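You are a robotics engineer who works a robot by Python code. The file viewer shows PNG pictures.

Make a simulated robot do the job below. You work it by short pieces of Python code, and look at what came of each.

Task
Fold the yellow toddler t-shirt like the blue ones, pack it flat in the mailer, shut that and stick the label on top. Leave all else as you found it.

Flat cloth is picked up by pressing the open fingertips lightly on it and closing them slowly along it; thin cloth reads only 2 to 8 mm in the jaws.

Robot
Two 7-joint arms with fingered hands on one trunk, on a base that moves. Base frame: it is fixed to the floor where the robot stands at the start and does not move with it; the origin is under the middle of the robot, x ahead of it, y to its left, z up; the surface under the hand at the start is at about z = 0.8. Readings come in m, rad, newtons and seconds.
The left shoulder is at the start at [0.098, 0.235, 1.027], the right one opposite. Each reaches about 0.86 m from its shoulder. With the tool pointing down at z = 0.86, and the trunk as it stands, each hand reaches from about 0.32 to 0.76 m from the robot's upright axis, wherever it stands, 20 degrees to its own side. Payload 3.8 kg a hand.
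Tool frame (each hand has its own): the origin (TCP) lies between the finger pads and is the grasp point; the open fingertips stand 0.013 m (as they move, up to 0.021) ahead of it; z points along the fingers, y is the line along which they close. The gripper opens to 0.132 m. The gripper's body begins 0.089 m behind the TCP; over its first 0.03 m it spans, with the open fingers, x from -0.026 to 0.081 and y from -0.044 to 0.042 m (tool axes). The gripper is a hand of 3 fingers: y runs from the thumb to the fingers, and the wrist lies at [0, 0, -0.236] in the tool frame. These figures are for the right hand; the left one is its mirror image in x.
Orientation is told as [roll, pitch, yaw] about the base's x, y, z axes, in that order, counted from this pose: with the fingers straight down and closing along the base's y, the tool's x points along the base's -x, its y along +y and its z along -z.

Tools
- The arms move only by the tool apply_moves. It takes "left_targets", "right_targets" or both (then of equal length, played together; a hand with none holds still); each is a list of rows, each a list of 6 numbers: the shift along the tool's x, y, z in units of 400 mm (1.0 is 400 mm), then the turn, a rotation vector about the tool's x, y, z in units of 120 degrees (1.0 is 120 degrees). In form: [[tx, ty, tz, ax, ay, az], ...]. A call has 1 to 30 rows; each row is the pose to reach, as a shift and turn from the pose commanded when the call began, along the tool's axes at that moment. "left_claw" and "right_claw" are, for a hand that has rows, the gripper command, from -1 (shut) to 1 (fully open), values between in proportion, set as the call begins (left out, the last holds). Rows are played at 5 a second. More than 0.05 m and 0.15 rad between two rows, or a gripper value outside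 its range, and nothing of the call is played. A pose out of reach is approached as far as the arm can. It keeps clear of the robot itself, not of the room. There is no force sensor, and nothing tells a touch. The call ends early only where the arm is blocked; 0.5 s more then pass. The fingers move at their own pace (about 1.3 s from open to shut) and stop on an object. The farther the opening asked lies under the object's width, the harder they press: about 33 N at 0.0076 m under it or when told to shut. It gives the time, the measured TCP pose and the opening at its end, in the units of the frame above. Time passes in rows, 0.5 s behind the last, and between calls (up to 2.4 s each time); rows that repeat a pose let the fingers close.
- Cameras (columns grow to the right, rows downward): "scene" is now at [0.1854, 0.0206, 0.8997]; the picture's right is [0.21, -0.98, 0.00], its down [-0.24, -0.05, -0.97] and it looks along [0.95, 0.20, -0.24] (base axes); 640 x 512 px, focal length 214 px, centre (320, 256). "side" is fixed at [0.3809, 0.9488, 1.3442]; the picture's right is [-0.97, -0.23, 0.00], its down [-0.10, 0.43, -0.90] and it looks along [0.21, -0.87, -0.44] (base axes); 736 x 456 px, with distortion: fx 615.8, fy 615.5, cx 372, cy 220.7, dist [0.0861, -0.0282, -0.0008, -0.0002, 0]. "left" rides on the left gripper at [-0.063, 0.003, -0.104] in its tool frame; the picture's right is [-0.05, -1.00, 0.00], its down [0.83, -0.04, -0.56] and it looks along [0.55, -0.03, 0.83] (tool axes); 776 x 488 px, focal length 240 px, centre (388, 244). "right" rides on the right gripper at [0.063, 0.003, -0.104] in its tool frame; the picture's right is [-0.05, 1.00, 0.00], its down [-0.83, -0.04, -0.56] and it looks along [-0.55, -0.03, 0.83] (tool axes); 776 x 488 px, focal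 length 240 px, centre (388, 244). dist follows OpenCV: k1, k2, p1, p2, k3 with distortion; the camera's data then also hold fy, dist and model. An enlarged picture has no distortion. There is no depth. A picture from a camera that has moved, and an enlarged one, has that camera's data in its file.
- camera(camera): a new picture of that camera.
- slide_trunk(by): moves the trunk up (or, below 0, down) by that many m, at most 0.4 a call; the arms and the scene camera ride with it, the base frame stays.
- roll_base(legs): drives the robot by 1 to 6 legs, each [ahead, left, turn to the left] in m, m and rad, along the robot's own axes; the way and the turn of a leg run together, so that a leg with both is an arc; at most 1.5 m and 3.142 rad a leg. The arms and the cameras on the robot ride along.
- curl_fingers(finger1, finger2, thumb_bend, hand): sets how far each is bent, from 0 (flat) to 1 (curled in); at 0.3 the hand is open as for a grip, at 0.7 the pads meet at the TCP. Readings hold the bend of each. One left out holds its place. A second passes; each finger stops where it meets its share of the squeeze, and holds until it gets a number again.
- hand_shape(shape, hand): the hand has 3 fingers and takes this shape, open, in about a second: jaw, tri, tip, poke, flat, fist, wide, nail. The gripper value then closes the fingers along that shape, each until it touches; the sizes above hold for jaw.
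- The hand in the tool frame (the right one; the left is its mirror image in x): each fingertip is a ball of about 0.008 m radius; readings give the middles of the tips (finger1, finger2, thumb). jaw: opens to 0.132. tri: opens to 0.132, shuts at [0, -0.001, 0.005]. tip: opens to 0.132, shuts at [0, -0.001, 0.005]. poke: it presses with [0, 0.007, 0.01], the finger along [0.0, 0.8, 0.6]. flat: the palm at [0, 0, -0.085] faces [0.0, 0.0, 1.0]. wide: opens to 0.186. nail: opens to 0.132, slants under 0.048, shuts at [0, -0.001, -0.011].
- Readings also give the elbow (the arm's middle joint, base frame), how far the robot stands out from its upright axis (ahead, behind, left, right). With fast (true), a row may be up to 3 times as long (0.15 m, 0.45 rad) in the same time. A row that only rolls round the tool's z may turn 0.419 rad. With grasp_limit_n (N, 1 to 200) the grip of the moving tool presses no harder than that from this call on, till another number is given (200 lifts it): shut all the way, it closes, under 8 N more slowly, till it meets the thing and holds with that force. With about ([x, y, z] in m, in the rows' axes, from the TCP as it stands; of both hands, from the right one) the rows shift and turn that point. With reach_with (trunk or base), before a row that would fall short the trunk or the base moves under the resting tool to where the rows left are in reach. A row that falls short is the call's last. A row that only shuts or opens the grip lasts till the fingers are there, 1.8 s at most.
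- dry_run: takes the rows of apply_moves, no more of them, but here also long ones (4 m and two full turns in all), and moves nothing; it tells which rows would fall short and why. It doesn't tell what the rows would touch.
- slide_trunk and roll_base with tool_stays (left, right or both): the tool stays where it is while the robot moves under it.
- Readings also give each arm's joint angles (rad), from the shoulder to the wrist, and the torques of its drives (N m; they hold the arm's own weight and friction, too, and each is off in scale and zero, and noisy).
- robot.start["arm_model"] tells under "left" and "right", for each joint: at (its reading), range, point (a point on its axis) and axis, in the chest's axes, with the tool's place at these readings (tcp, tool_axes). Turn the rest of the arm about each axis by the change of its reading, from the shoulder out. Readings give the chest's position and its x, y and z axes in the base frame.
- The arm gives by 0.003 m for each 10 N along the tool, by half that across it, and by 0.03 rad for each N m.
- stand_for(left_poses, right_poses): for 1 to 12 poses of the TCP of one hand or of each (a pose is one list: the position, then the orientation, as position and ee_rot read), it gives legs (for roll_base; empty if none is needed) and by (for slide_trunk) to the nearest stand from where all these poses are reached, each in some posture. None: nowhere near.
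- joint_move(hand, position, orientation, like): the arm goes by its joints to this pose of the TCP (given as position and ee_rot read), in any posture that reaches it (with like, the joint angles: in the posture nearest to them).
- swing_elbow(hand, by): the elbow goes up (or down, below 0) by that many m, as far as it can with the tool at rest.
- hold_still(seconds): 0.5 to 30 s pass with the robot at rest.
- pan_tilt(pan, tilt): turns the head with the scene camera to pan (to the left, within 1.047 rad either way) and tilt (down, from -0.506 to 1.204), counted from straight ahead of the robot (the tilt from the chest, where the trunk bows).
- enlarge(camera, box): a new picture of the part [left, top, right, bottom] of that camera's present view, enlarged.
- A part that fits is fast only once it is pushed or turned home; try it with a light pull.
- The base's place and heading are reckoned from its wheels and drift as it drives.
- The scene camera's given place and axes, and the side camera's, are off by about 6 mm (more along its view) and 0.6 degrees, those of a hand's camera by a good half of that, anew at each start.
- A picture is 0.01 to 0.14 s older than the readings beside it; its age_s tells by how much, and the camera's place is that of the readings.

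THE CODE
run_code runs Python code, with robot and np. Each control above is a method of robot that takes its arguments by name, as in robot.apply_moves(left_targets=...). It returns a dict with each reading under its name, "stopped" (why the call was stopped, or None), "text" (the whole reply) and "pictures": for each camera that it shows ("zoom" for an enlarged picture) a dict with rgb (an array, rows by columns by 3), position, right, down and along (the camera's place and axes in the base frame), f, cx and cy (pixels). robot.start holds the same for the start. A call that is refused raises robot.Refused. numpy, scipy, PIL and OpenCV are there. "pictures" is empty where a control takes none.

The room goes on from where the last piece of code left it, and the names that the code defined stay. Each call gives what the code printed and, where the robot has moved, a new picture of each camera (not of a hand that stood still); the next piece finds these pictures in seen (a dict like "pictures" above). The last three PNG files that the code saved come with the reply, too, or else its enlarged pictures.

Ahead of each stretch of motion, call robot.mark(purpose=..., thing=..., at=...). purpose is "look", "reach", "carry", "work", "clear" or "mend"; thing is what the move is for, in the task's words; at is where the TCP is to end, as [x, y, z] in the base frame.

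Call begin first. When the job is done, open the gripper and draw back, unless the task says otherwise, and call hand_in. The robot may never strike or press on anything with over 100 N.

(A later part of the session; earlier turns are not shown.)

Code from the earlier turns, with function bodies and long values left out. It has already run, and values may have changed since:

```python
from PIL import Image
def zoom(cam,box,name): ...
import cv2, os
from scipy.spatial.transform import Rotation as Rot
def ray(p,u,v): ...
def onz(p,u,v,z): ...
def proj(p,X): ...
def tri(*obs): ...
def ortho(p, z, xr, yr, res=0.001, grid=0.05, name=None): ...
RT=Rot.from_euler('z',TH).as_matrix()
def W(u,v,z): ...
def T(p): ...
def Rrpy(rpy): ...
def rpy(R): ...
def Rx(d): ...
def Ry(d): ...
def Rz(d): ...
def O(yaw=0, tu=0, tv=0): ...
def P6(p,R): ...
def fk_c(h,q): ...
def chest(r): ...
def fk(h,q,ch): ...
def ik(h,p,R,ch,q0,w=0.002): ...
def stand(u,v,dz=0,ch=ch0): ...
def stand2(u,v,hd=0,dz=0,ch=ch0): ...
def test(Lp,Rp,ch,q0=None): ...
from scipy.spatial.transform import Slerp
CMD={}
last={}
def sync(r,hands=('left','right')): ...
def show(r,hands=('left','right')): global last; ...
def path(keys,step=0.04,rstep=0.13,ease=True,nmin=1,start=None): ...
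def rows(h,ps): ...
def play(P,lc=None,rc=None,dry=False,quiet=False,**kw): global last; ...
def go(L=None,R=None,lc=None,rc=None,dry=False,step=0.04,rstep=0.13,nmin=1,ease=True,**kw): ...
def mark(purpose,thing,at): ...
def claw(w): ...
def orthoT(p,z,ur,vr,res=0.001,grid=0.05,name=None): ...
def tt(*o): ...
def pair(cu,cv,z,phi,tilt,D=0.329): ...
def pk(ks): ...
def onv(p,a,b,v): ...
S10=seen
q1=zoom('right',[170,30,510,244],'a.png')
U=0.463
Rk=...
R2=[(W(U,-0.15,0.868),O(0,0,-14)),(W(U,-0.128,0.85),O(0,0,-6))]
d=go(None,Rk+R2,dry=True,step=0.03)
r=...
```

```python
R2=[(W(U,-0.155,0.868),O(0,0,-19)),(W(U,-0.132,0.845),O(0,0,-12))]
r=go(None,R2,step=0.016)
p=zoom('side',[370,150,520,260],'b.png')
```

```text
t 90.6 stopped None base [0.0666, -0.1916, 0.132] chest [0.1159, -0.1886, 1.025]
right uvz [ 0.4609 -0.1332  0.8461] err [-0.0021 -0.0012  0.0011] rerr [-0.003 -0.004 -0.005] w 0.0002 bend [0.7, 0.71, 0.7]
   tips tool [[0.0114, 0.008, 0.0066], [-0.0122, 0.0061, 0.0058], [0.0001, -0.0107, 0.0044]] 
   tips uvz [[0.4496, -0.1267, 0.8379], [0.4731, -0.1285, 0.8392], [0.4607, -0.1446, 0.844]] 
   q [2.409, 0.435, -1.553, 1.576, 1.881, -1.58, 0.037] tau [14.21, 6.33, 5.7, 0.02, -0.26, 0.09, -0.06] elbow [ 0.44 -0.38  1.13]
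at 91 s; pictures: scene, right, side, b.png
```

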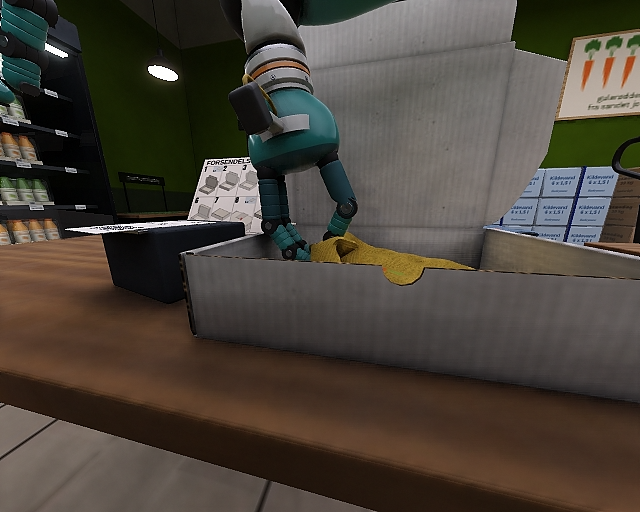

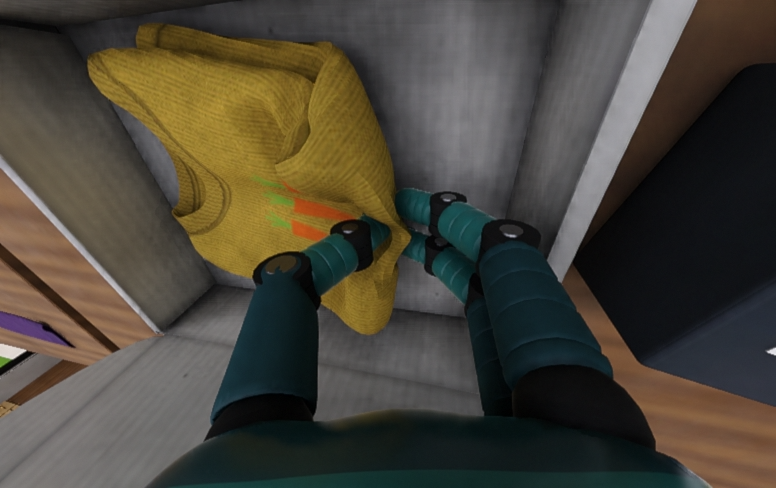

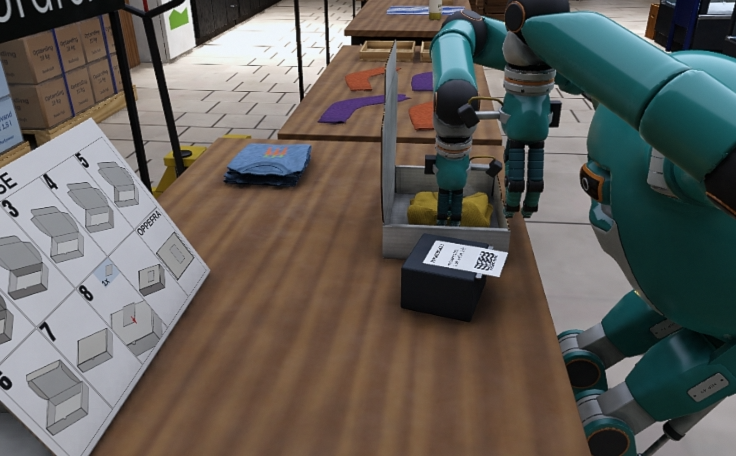

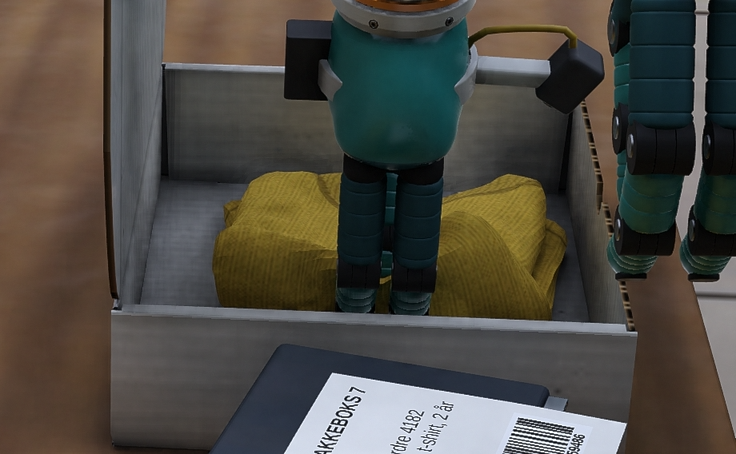

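```python
mark('clear','folded yellow t-shirt',W(0.45,-0.15,0.97))
P=[(W(U,-0.126,0.845),O(0,0,-8)),(W(U,-0.121,0.845),O(0,0,-3)),(W(U,-0.118,0.846),O(0,0,2)),(W(U,-0.116,0.854),O(0,0,4)),(W(U,-0.113,0.872),O(0,0,4)),(W(U-0.002,-0.113,0.90),O(0,0,3)),(W(U-0.008,-0.125,0.935),O(0,0,1)),(W(U-0.015,-0.14,0.96),O(0,0,0)),(W(U-0.018,-0.148,0.968),O(0,0,0))]
r=play({'right':P},rc=claw(0.024))
p=zoom('side',[370,150,520,260],'b.png')
```

```text
t 93.0 stopped None base [0.0666, -0.1916, 0.132] chest [0.1163, -0.1879, 1.0255]
right uvz [ 0.4433 -0.1478  0.9655] err [-0.0017  0.0002 -0.0025] rerr [ 0.001  0.002 -0.004] w 0.0252 bend [0.63, 0.63, 0.62]
   tips tool [[0.0114, 0.0197, 0.0052], [-0.0118, 0.0203, 0.0045], [-0.0005, -0.0214, 0.0043]] 
   tips uvz [[0.432, -0.1281, 0.9603], [0.4552, -0.1276, 0.961], [0.4437, -0.1692, 0.9612]] 
   q [2.527, 0.677, -1.368, 1.714, 2.037, -1.59, 0.028] tau [13.13, 4.86, 5.1, -0.95, -0.18, 0.07, -0.08] elbow [ 0.43 -0.45  1.18]
at 93 s; pictures: scene, right, side, b.png
```

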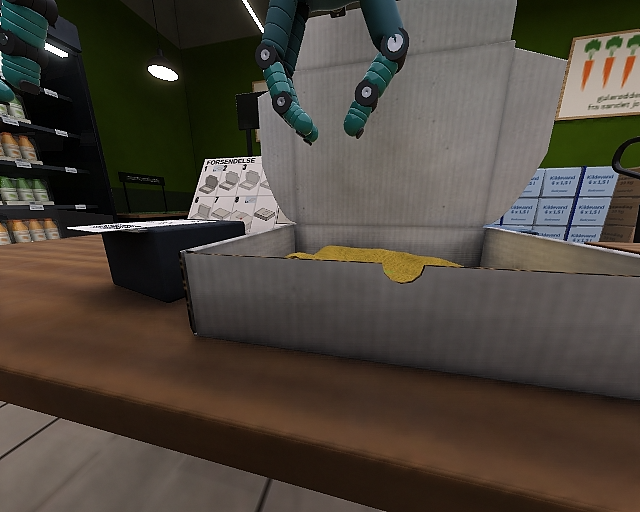

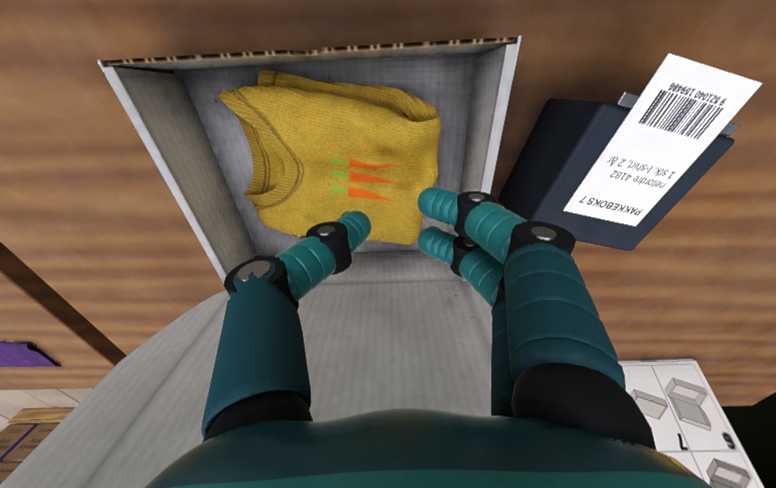

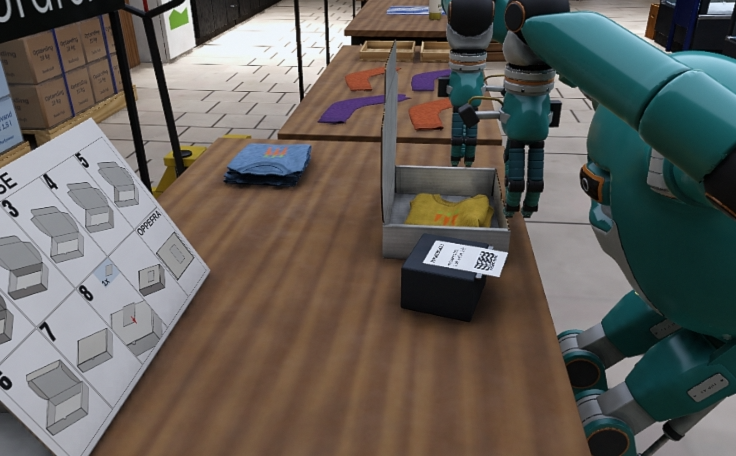

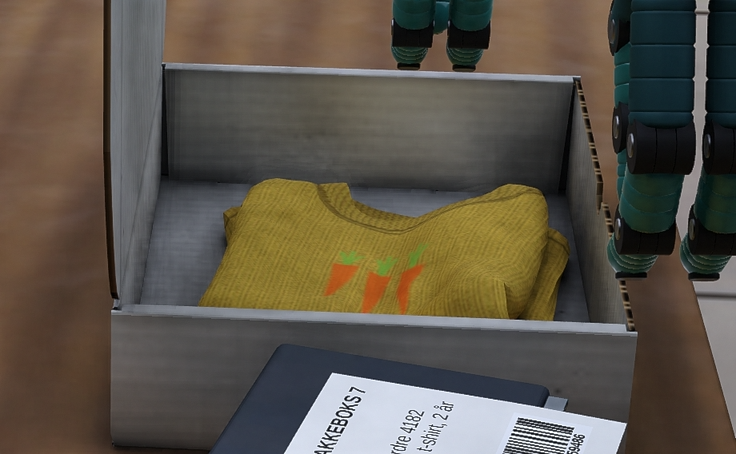

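```python
S11=seen
q1=zoom('right',[190,50,470,260],'a.png')
orthoT(q1,0.828,(0.34,0.60),(-0.36,-0.04),0.0004,grid=0.02,name='c.png')
q3=zoom('scene',[260,215,500,305],'b.png')
q4=p
print('near neck/shoulder',tt((q1,172,95),(q4,541,190)))
print('carrot',tt((q1,392,262),(q4,378,276)))
```

```text
near neck/shoulder (array([ 0.3842, -0.2701,  0.8353]), [0.0059, 0.0059])
carrot (array([ 0.458 , -0.2111,  0.8096]), [0.0114, 0.0114])
at 93 s; pictures: a.png, c.png, b.png
```

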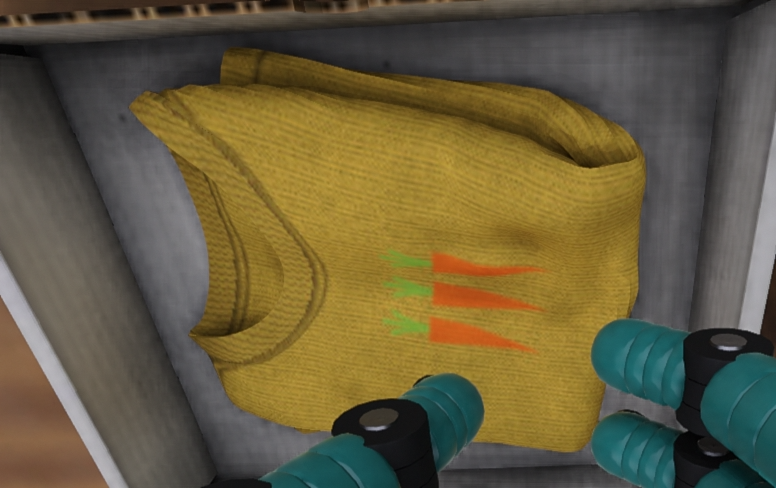

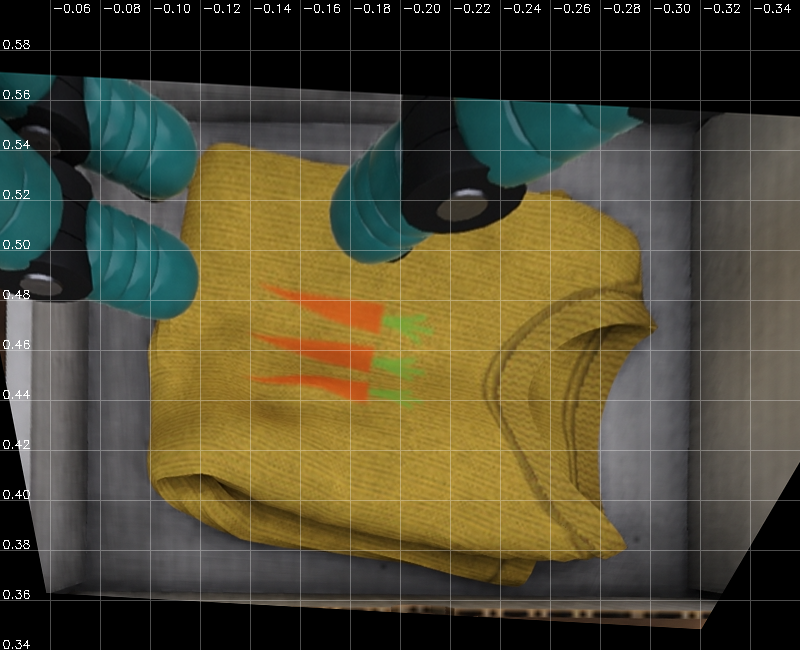

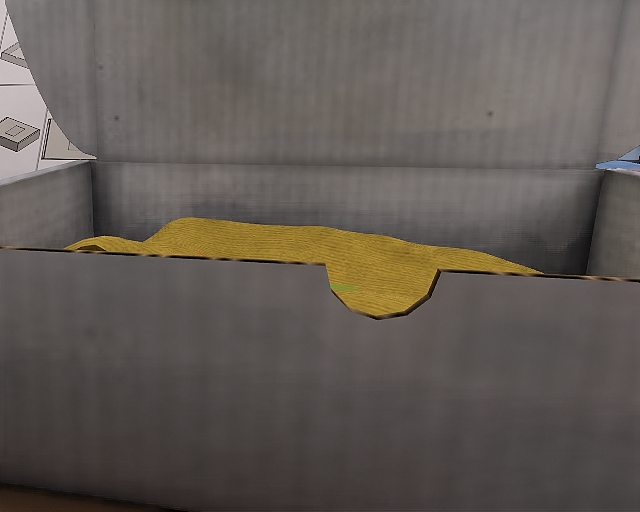

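```python
def onu(p,a,b,u):
    o,d=ray(p,a,b);o=T(o);d=T(d);return (o+d*(u-o[0])/d[0]).round(3)
print('far corner top',onu(q3,190,218,0.535),'mid',onu(q3,330,227,0.52),'near crease',onu(q3,100,238,0.41),onu(q3,540,270,0.51))
print('hinge L',onu(q3,92,161,0.567),'hinge R',onu(q3,603,169,0.567),'front notch',onu(q3,326,264,0.357),onu(q3,440,270,0.357),onu(q3,380,319,0.357))
s=S11['scene']
print('lid TR',onu(s,514,41,0.552),'flapR top',onu(s,567,61,0.553),'flapL top',onu(s,258,98,0.553),[onu(s,*a,0.56) for a in [(548,160),(530,190),(503,217),(487,225)]])
z1=zoom('side',[365,30,435,270],'a.png')
z2=zoom('scene',[440,0,600,250],'b.png')
Image.fromarray(robot.camera(camera='left')['pictures']['left']['rgb']).save('c.png')
```

```text
far corner top [ 0.535 -0.133  0.837] mid [ 0.52  -0.207  0.838] near crease [ 0.41  -0.121  0.853] [ 0.51  -0.301  0.824]
hinge L [ 0.567 -0.066  0.864] hinge R [ 0.567 -0.347  0.865] front notch [ 0.357 -0.193  0.863] [ 0.357 -0.217  0.863] [ 0.357 -0.206  0.85 ]
lid TR [ 0.552 -0.333  1.073] flapR top [ 0.553 -0.388  1.049] flapL top [ 0.553 -0.021  1.045] [array([ 0.56 , -0.397,  0.95 ]), array([ 0.56 , -0.385,  0.915]), array([ 0.56 , -0.361,  0.88 ]), array([ 0.56 , -0.344,  0.869])]
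at 93 s; pictures: a.png, b.png, c.png
```

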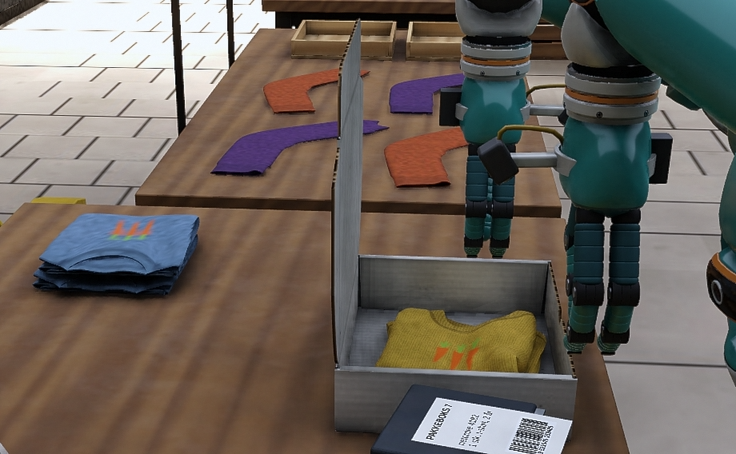

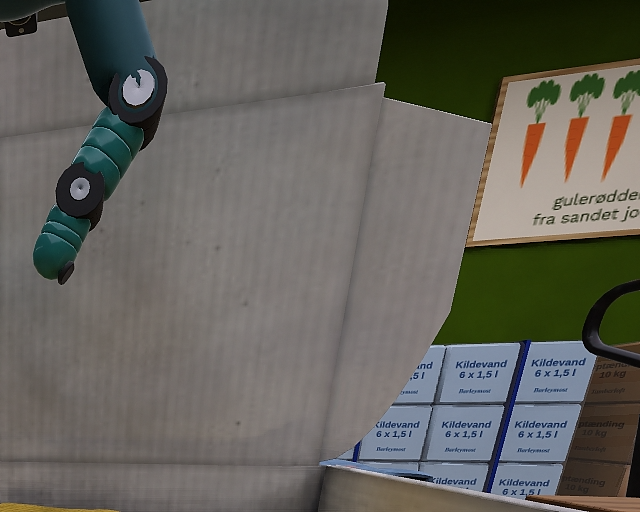

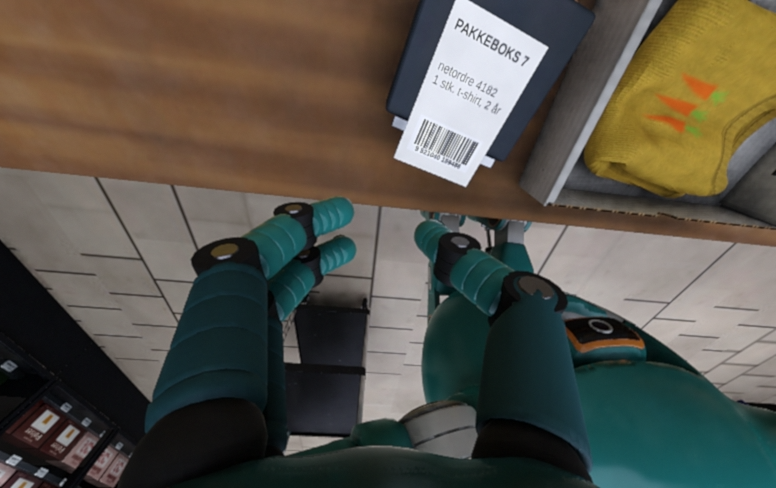

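```python
z1=zoom('left',[540,0,776,230],'a.png')
z2=zoom('right',[330,70,460,170],'b.png')
```

```text
at 93 s; pictures: a.png, b.png
```

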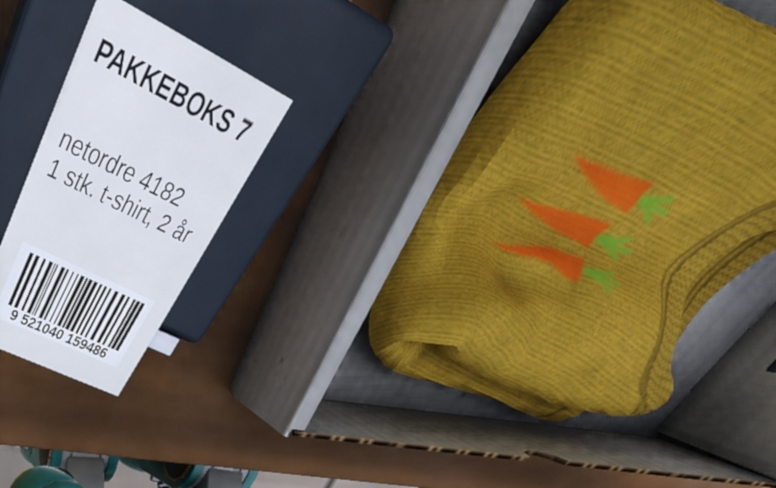

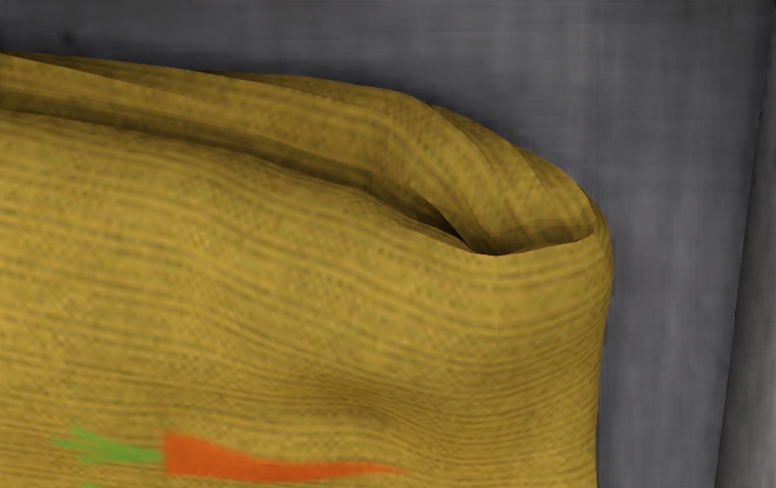

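```python
mark('work','folded yellow t-shirt',W(0.408,-0.135,0.831))
ks=[(0.435,-0.143,0.945),(0.426,-0.138,0.908),(0.422,-0.135,0.875),(0.419,-0.135,0.857),(0.414,-0.135,0.843),(0.409,-0.135,0.832),(0.406,-0.135,0.829),(0.405,-0.135,0.84),(0.407,-0.137,0.87),(0.415,-0.145,0.91),(0.427,-0.16,0.948),(0.435,-0.175,0.968)]
r=play({'right':[(W(*k),O(0)) for k in ks]})
q1=zoom('right',[210,50,530,280],'a.png')
orthoT(q1,0.828,(0.34,0.60),(-0.36,-0.04),0.0004,grid=0.02,name='c.png')
p=zoom('side',[370,150,520,260],'b.png')
```

```text
t 95.9 stopped None base [0.0665, -0.1916, 0.132] chest [0.1171, -0.1882, 1.0253]
right uvz [ 0.4348 -0.1748  0.9683] err [-0.0002  0.0002  0.0003] rerr [ 0.001  0.002 -0.004] w 0.0242 bend [0.63, 0.62, 0.62]
   tips tool [[0.0114, 0.0197, 0.0052], [-0.0123, 0.0207, 0.0059], [-0.0005, -0.0214, 0.0043]] 
   tips uvz [[0.4235, -0.1551, 0.9631], [0.4472, -0.1542, 0.9624], [0.4352, -0.1962, 0.964]] 
   q [2.512, 0.757, -1.346, 1.81, 2.046, -1.597, 0.049] tau [12.99, 4.2, 5.27, -1.31, -0.17, 0.04, -0.04] elbow [ 0.42 -0.47  1.18]
at 96 s; pictures: scene, right, side, a.png, c.png, b.png
```

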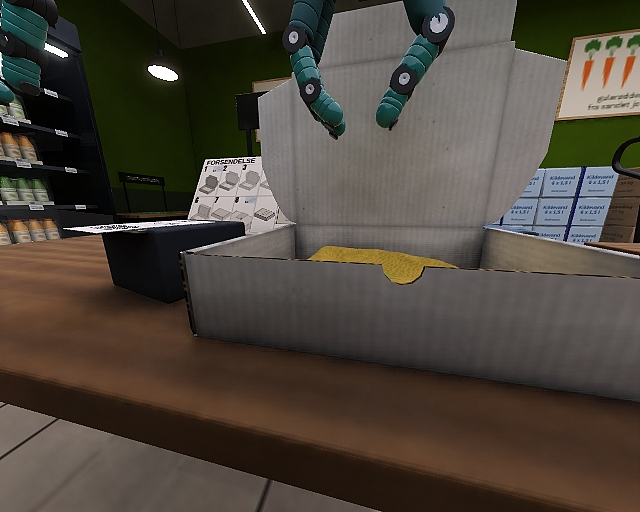

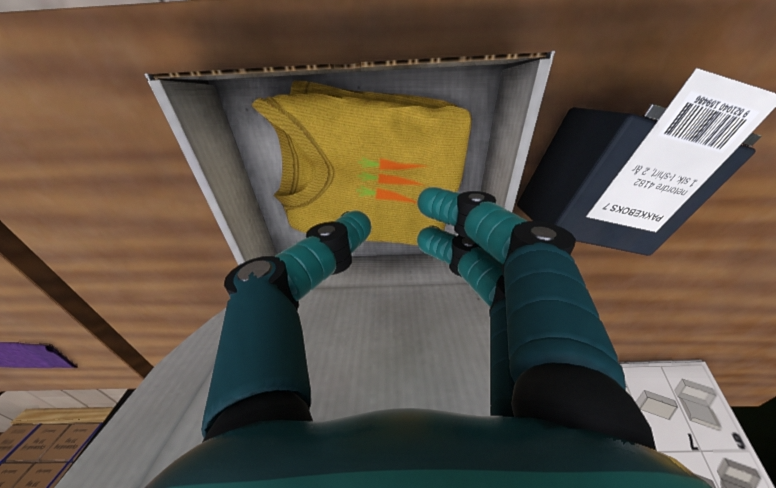

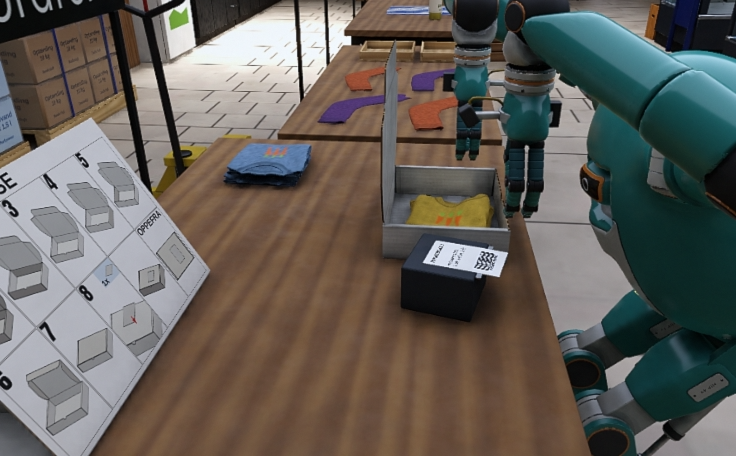

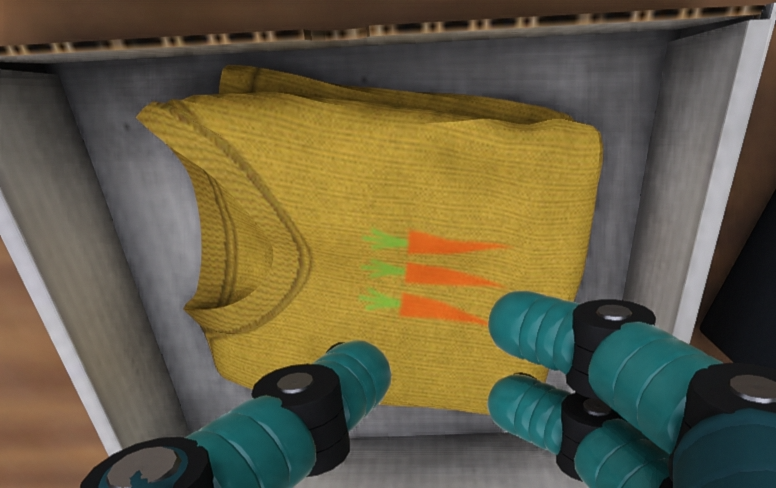

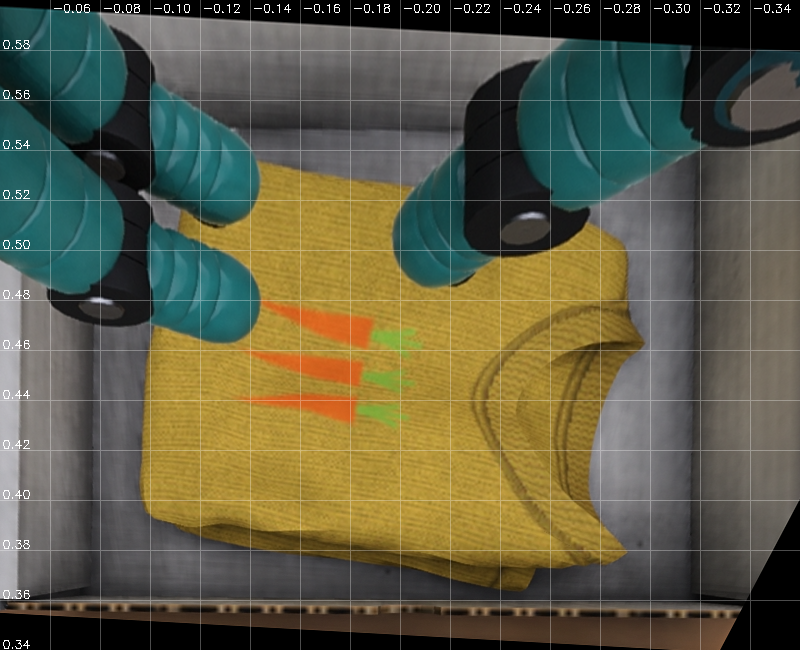

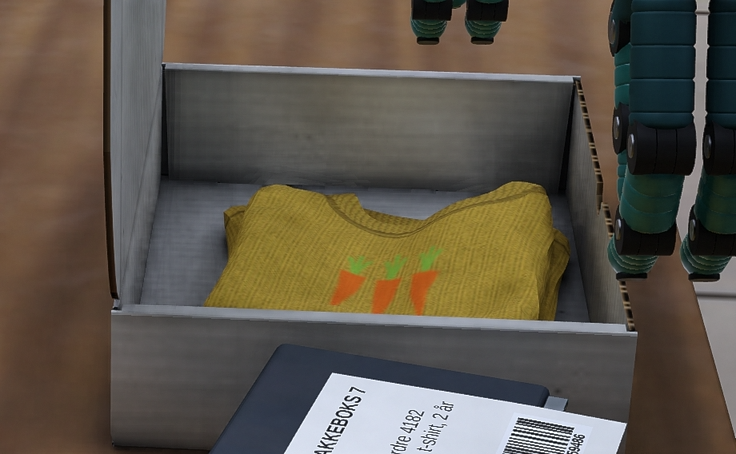

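```python
mark('work','folded yellow t-shirt',W(0.455,-0.21,0.829))
ks=[(0.434,-0.187,0.945),(0.433,-0.202,0.908),(0.432,-0.209,0.872),(0.432,-0.21,0.846),(0.432,-0.21,0.831),(0.436,-0.21,0.828),(0.444,-0.21,0.828),(0.452,-0.21,0.828),(0.455,-0.21,0.829),(0.455,-0.21,0.842),(0.454,-0.212,0.872),(0.452,-0.222,0.912),(0.448,-0.24,0.95),(0.445,-0.255,0.972)]
r=play({'right':[(W(*k),O(0)) for k in ks]})
q1=zoom('right',[280,40,620,280],'a.png')
orthoT(q1,0.828,(0.34,0.60),(-0.36,-0.04),0.0004,grid=0.02,name='c.png')
p=zoom('side',[370,150,520,260],'b.png')
```

```text
t 99.3 stopped None base [0.0666, -0.1916, 0.132] chest [0.1164, -0.1878, 1.024]
right uvz [ 0.4443 -0.2522  0.9714] err [-0.0007  0.0028 -0.0006] rerr [ 0.001  0.002 -0.004] w 0.025 bend [0.63, 0.63, 0.62]
   tips tool [[0.0114, 0.0197, 0.0052], [-0.0123, 0.0204, 0.0046], [-0.0005, -0.0214, 0.0043]] 
   tips uvz [[0.433, -0.2325, 0.9662], [0.4567, -0.2319, 0.9668], [0.4447, -0.2736, 0.9671]] 
   q [2.492, 0.998, -1.356, 1.955, 2.07, -1.614, -0.049] tau [11.45, 2.89, 4.79, -1.49, -0.23, 0.05, -0.05] elbow [ 0.4  -0.55  1.18]
at 99 s; pictures: scene, right, side, a.png, c.png, b.png
```

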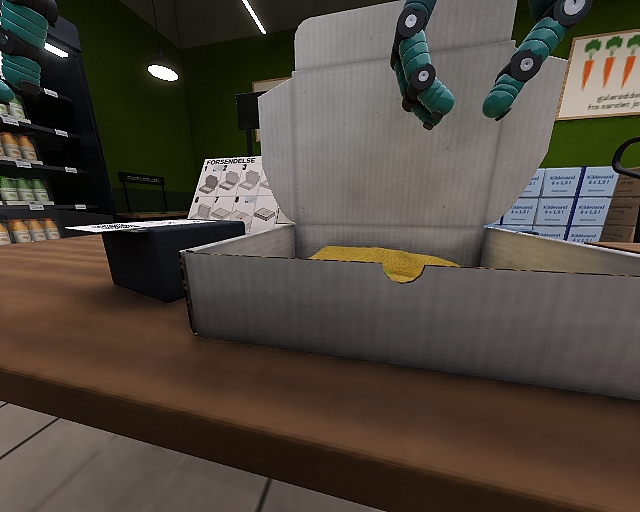

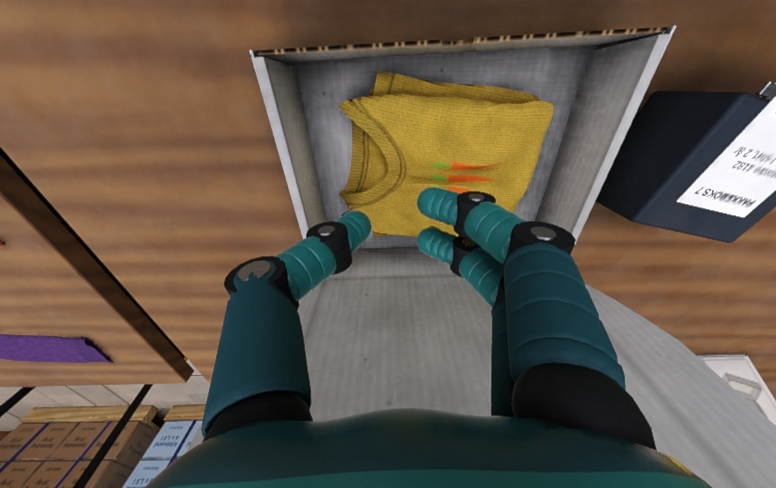

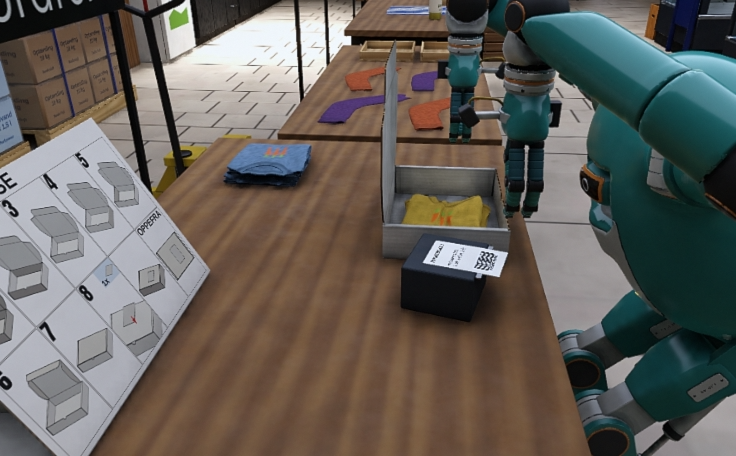

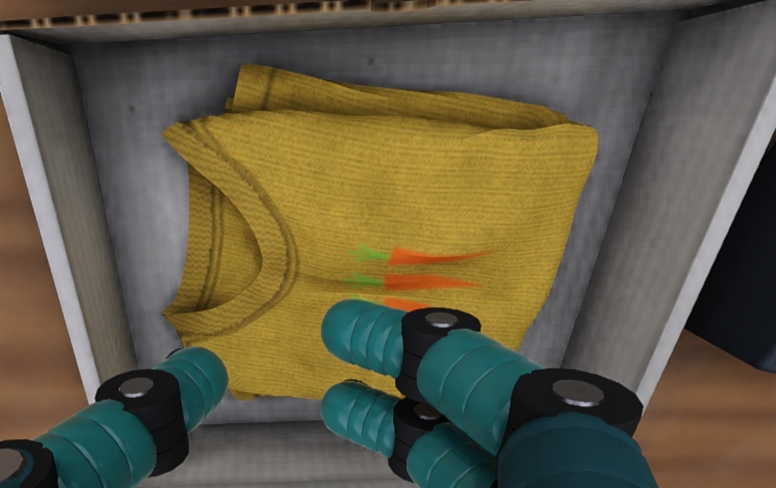

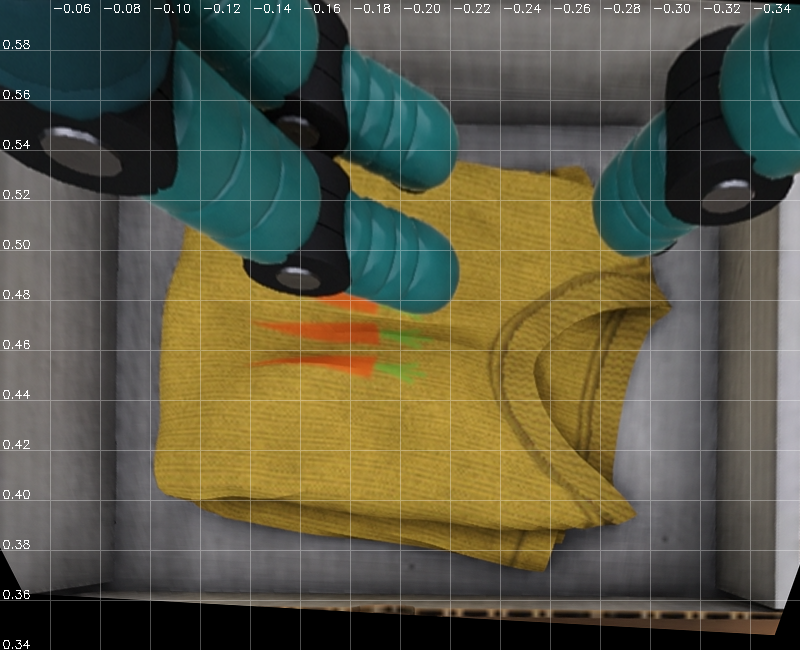

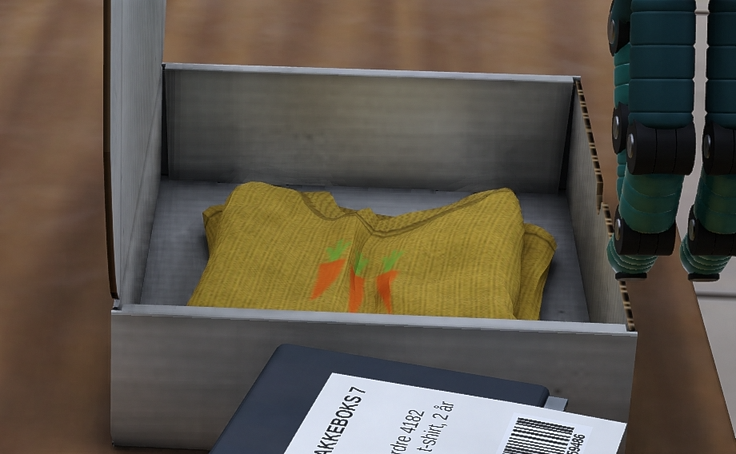

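```python
S12=seen
print('FR',tt((S10['right'],218,52),(S11['right'],98,61),(S12['right'],249,51)))
print('FL',tt((S10['right'],484,55),(S11['right'],521,36),(S12['right'],676,26),(S10['left'],547,206)))
print('flapR top',tt((S10['right'],183,310),(S12['scene'],567,61)),'lidTR',tt((S10['right'],222,336),(S12['scene'],514,41)))
za=zoom('scene',[235,10,385,250],'a.png')
zb=zoom('side',[372,35,412,245],'b.png')
# scene picture laid onto the lid's plane
def lidview(p,al=86,uh=0.568,zh=0.865,name='c.png',res=0.0005):
    ss=np.arange(0.29,-0.02,-res); vv=np.arange(0.02,-0.42,-res)
    S,V=np.meshgrid(ss,vv,indexing='ij')
    X=np.stack([uh-S.ravel()*np.cos(np.radians(al)),V.ravel(),zh+S.ravel()*np.sin(np.radians(al))],1)@RT.T
    uv,d=proj(p,X)
    im=cv2.remap(np.ascontiguousarray(p['rgb']),uv[:,0].reshape(S.shape).astype(np.float32)-.5,uv[:,1].reshape(S.shape).astype(np.float32)-.5,cv2.INTER_CUBIC)
    im=np.clip(im*1.5,0,255).astype(np.uint8); ov=im.copy()
    for s in np.arange(0,0.29,0.02):
        r=int(round((0.29-s)/res)); cv2.line(ov,(0,r),(im.shape[1],r),(255,0,0),1); cv2.putText(im,'%.2f'%s,(2,r-2),0,0.4,(255,255,0),1)
    for v in np.arange(0,-0.42,-0.02):
        c=int(round((0.02-v)/res)); cv2.line(ov,(c,0),(c,im.shape[0]),(255,0,0),1); cv2.putText(im,'%.2f'%v,(c-10,12),0,0.35,(255,255,0),1)
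    Image.fromarray(cv2.addWeighted(im,0.8,ov,0.2,0)).save(name)
lidview(S12['scene'])
```

```text
FR (array([ 0.3566, -0.3429,  0.8624]), [0.002, 0.0004, 0.0017])
FL (array([ 0.359 , -0.0579,  0.8662]), [0.0025, 0.0006, 0.0025, 0.0017])
flapR top (array([ 0.5582, -0.3838,  1.0482]), [0.0062, 0.0062]) lidTR (array([ 0.5623, -0.3307,  1.0758]), [0.0063, 0.0063])
at 99 s; pictures: a.png, b.png, c.png
```

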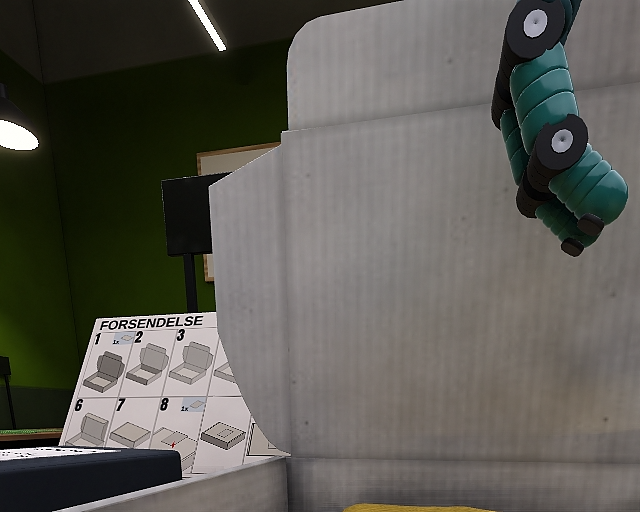

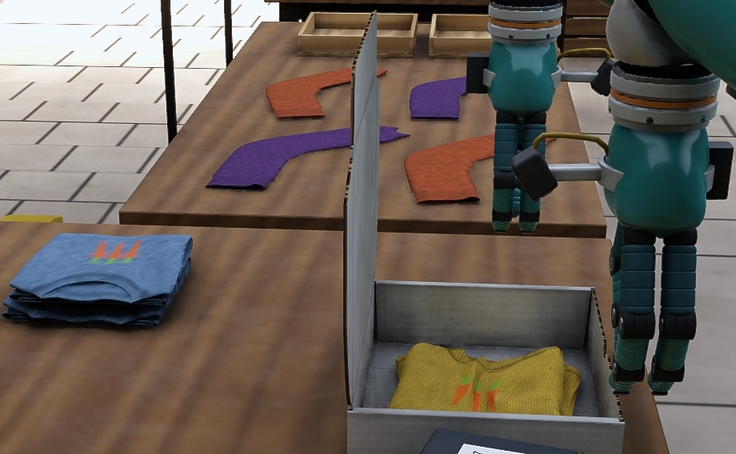

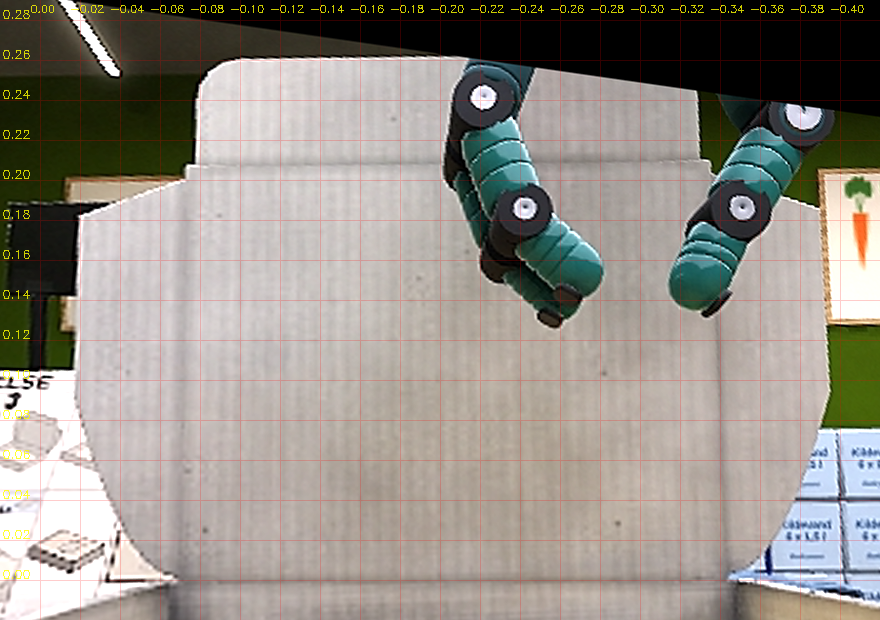

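```python
print('side R: top',onv(zb,376,12,-0.32),'hinge',onv(zb,374,281,-0.335),'front',onv(zb,594,288,-0.34))
print('side L: tuck top',onv(zb,355,57,-0.08),'flap top',onv(zb,345,203,-0.015),'flap',onv(zb,345,312,-0.015),'hinge',onv(zb,348,407,-0.058),'front',onv(zb,624,422,-0.058))
print('right tips in side', proj(zb,[np.array(last['right_position'])+Rrpy(last['right_ee_rot'])@np.array(t) for t in last['right_fingertips']])[0].round(0))
print('right tips in scene', proj(za,[np.array(last['right_position'])+Rrpy(last['right_ee_rot'])@np.array(t) for t in last['right_fingertips']])[0].round(0))
print('BR from right cam', T(onz(S10['right'],277,215,0.865)).round(4), T(onz(S11['right'],225,291,0.865)).round(4))
zr=zoom('right',[180,200,700,400],'a.png')
lidview(S12['right'],90,0.569,0.865,'b.png')
lidview(S10['right'],90,0.569,0.865,'c.png')
```

```text
side R: top [ 0.583 -0.32   1.128] hinge [ 0.581 -0.335  0.87 ] front [ 0.369 -0.34   0.869]
side L: tuck top [ 0.582 -0.08   1.139] flap top [ 0.583 -0.015  1.051] flap [ 0.582 -0.015  0.969] hinge [ 0.583 -0.058  0.87 ] front [ 0.368 -0.058  0.868]
right tips in side [[539. 225.]
 [511. 224.]
 [524. 209.]]
right tips in scene [[590. 226.]
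 [571. 246.]
 [698. 227.]]
BR from right cam [ 0.5662 -0.341   0.865 ] [ 0.5717 -0.3472  0.865 ]
at 99 s; pictures: a.png, b.png, c.png
```

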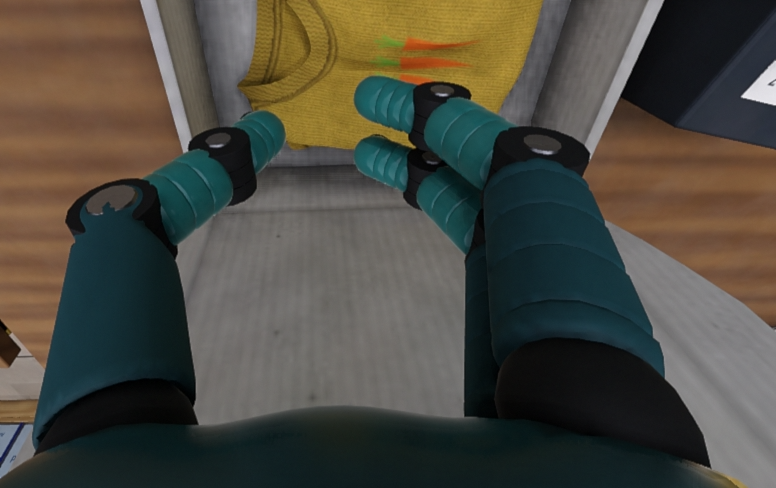

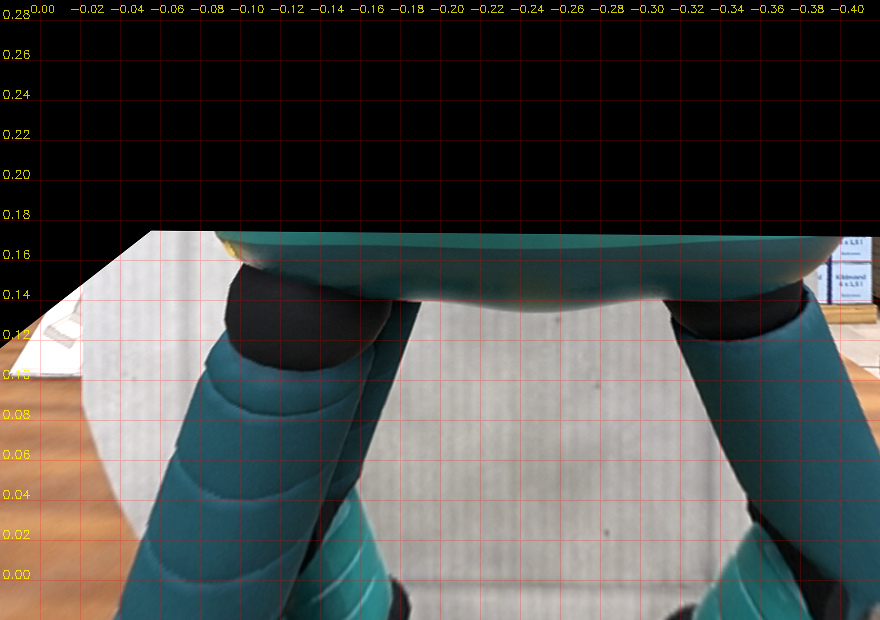

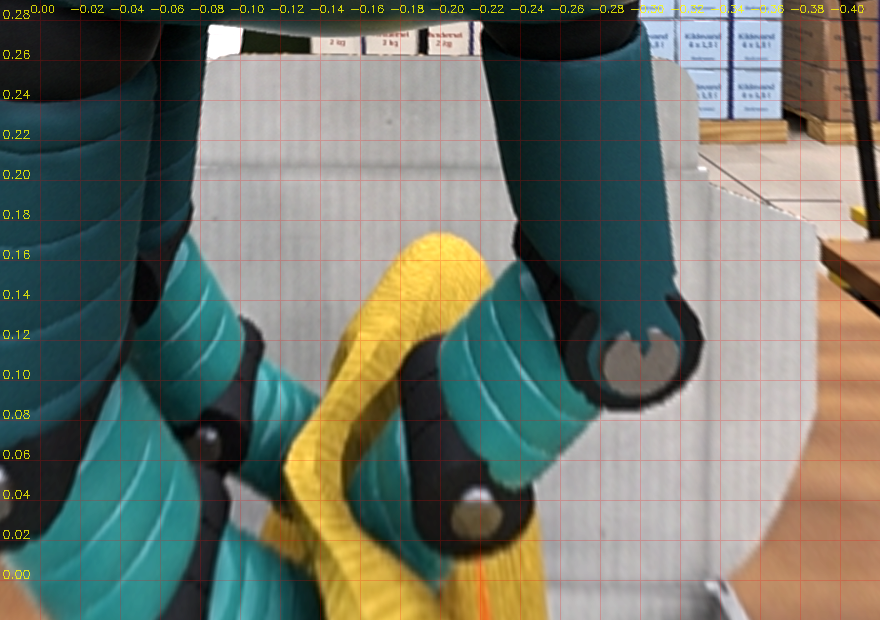

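```python
UH,ZH=0.570,0.863; VC={1:-0.0695,-1:-0.3335}
def flap(sg,th,be,fin,s=0.155,dg=0.034,back=0.0,off=0.0):
    t=np.radians(th);b=np.radians(be)
    d=np.array([-np.sin(t),sg*np.cos(t),0]); m=np.array([-np.cos(t),-sg*np.sin(t),0])
    z=-(np.cos(b)*np.array([0,0,1.])+np.sin(b)*d); y=fin*m; x=np.cross(y,z)
    p=np.array([UH,VC[sg],ZH+s])+dg*d-(0.005+back)*z+off*m
    return RT@p,RT@np.stack([x,y,z],1)
ch=chest(last); full=dict(robot.start); full.update({k:v for k,v in last.items() if 'joint angles' in k})
def test1(h,Ps,q=None,ch=None):
    ch=ch or chest(last)
    q=np.array(last[h+'_joint angles'] if q is None else q)
    for p,R in Ps:
        q,e,er=ik(h,p,R,ch,q); pts=fk(h,q,ch)[2]
        print(h,T(p).round(2),q.round(2),round(e,3),round(er,3),'elb',T(pts[3]).round(2),'wr',T(pts[5]).round(2))
for fin,be in((1,20),(-1,35)):
    print('left',fin,be); test1('left',[flap(1,t,be,fin) for t in (0,30,60,90,120)])
for fin,be in((1,20),(-1,35)):
    print('right',fin,be); test1('right',[flap(-1,t,be,fin) for t in (0,30,60,90,120)])
```

```text
left 1 20
left [ 0.57 -0.03  1.02] [ 2.29  1.31 -1.21  1.56 -1.03  1.64  0.89] 0.0 0.0 elb [0.36 0.24 1.14] wr [0.57 0.05 1.24]
left [ 0.55 -0.04  1.02] [ 2.35  1.4  -1.24  1.81 -1.13  1.51  1.54] 0.0 0.0 elb [0.34 0.26 1.15] wr [0.51 0.03 1.24]
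left [ 0.54 -0.05  1.02] [ 2.44  1.38 -1.3   1.96 -1.27  1.52  2.22] 0.0 0.0 elb [0.34 0.25 1.17] wr [ 0.47 -0.01  1.24]
left [ 0.53 -0.07  1.02] [ 2.55  1.24 -1.38  1.97 -1.34  1.62  2.87] 0.0 0.0 elb [0.36 0.21 1.19] wr [ 0.45 -0.07  1.24]
left [ 0.54 -0.09  1.02] [ 2.95  0.99 -2.01  1.64 -1.02  1.47  2.98] 0.029 0.178 elb [0.34 0.13 1.27] wr [ 0.52 -0.11  1.26]
left -1 35
left [ 0.57 -0.03  1.02] [ 1.9   1.32 -0.74  1.58 -1.02  1.61 -2.26] 0.0 0.0 elb [0.36 0.26 1.07] wr [0.57 0.1  1.22]
left [ 0.55 -0.04  1.02] [ 1.89  1.5  -0.74  1.95 -1.2   1.37 -1.6 ] 0.0 0.0 elb [0.32 0.29 1.09] wr [0.48 0.08 1.22]
left [ 0.54 -0.05  1.02] [ 2.02  1.45 -0.79  2.18 -1.5   1.47 -0.81] 0.0 0.0 elb [0.33 0.28 1.1 ] wr [0.42 0.02 1.22]
left [ 0.53 -0.07  1.02] [ 2.22  1.21 -0.95  2.2  -1.67  1.8  -0.11] 0.0 0.0 elb [0.39 0.22 1.13] wr [ 0.4  -0.07  1.22]
left [ 0.54 -0.09  1.02] [ 2.43  0.97 -1.22  2.   -1.63  1.99  0.43] 0.0 0.0 elb [0.41 0.14 1.17] wr [ 0.42 -0.16  1.22]
right 1 20
right [ 0.57 -0.37  1.02] [ 2.19  1.27 -1.05  1.56  2.05 -1.7  -2.21] 0.0 0.0 elb [ 0.37 -0.64  1.12] wr [ 0.57 -0.45  1.24]
right [ 0.55 -0.36  1.02] [ 2.23  1.37 -1.08  1.81  1.96 -1.57 -1.58] 0.0 0.0 elb [ 0.35 -0.66  1.13] wr [ 0.51 -0.43  1.24]
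right [ 0.54 -0.35  1.02] [ 2.32  1.35 -1.14  1.96  1.84 -1.59 -0.9 ] 0.0 0.0 elb [ 0.35 -0.65  1.15] wr [ 0.47 -0.39  1.24]
right [ 0.53 -0.33  1.02] [ 2.44  1.21 -1.23  1.97  1.76 -1.7  -0.25] 0.0 0.0 elb [ 0.37 -0.61  1.17] wr [ 0.45 -0.33  1.24]
right [ 0.54 -0.32  1.02] [ 2.52  1.04 -1.34  1.84  1.76 -1.82  0.28] 0.0 0.0 elb [ 0.39 -0.56  1.19] wr [ 0.47 -0.28  1.24]
right -1 35
right [ 0.57 -0.37  1.02] [ 2.37  1.45 -1.46  1.6   2.38 -1.38  0.69] 0.0 0.0 elb [ 0.33 -0.67  1.15] wr [ 0.57 -0.51  1.22]
right [ 0.55 -0.37  1.02] [ 2.47  1.6  -1.48  1.96  2.1  -1.14  1.43] 0.0 0.0 elb [ 0.28 -0.7   1.15] wr [ 0.48 -0.48  1.22]
right [ 0.54 -0.35  1.02] [ 2.59  1.55 -1.5   2.19  1.74 -1.2   2.3 ] 0.0 0.0 elb [ 0.29 -0.69  1.17] wr [ 0.42 -0.42  1.22]
right [ 0.53 -0.33  1.02] [ 2.95  1.3  -1.86  2.18  1.67 -1.3   2.98] 0.004 0.028 elb [ 0.3  -0.62  1.24] wr [ 0.4  -0.34  1.22]
right [ 0.54 -0.32  1.02] [ 2.95  0.99 -1.96  1.7   1.94 -1.49  2.98] 0.048 0.305 elb [ 0.34 -0.53  1.27] wr [ 0.5  -0.28  1.26]
at 99 s; pictures: none, as the robot has not moved
```

```python
def mix(Ra,Rb,t): return Slerp([0,1],Rot.from_matrix([Ra,Rb]))(t).as_matrix()
FL=lambda th,**k: flap(1,th,35,-1,**k)
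FR=lambda th,**k: flap(-1,th,20,1,**k)
pL,RL=FL(0,back=0.055); pR,RR=FR(0,back=0.055)
Lk=[(W(0.45,0.10,1.04),mix(CMD['left'][1],RL,0.4)),(W(0.535,0.055,1.08),mix(CMD['left'][1],RL,0.85)),(FL(0,back=0.085)[0],RL),(pL,RL)]
Rk=[(W(0.465,-0.34,1.04),mix(CMD['right'][1],RR,0.4)),(W(0.525,-0.41,1.10),mix(CMD['right'][1],RR,0.85)),(FR(0,back=0.085)[0],RR),(pR,RR)]
d=go(Lk+[FL(0)]+[FL(t) for t in range(15,121,15)],Rk+[FR(0)]+[FR(t) for t in range(15,121,15)],dry=True,step=0.08,rstep=0.25)
mark('reach','side flaps of the mailer',FL(0)[0])
if 'every row is in reach' in d['text']: r=go(Lk,Rk,lc=claw(0.035),rc=claw(0.035))
```

```text
18 rows: every row is in reach
left fingertips at the last pose, as now bent (base frame): [[0.541, 0.011, 1.026], [0.526, -0.001, 1.012], [0.562, -0.032, 1.02]]
right fingertips at the last pose, as now bent (base frame): [[0.575, -0.217, 1.014], [0.596, -0.225, 1.022], [0.57, -0.259, 1.019]]
t 102.7 stopped None base [0.0666, -0.1916, 0.132] chest [0.1161, -0.1875, 1.0251]
left uvz [ 0.5717 -0.0017  1.0671] err [ 0.0017 -0.0006 -0.    ] rerr [-0.     0.001 -0.002] w 0.0353 bend [0.6, 0.59, 0.59]
   tips tool [[-0.0121, 0.0249, 0.0052], [0.0116, 0.0259, 0.005], [-0.0003, -0.0259, 0.004]] 
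   tips uvz [[0.5965, -0.0146, 1.0698], [0.5976, 0.0049, 1.0563], [0.5458, -0.0042, 1.064]] 
   q [2.07, 1.379, -0.88, 1.457, -0.927, 1.688, -2.344] tau [12.99, 2.69, 5.95, -0.28, 0.43, -0.41, 0.03] elbow [0.35 0.26 1.11]
right uvz [ 0.57   -0.388   1.0722] err [ 0.      0.0001 -0.0022] rerr [-0.003 -0.002  0.   ] w 0.0355 bend [0.6, 0.6, 0.59]
   tips tool [[0.0121, 0.0254, 0.0048], [-0.0112, 0.0249, 0.0051], [0.0007, -0.0277, 0.0036]] 
   tips uvz [[0.5446, -0.3977, 1.0635], [0.5451, -0.3757, 1.0712], [0.5977, -0.3874, 1.0686]] 
   q [2.267, 1.253, -1.021, 1.429, 2.068, -1.836, -2.248] tau [11.84, 3.38, 5.09, 0.69, -0.05, 0.44, -0.07] elbow [ 0.37 -0.63  1.14]
at 103 s; pictures: scene, right, left, side
```

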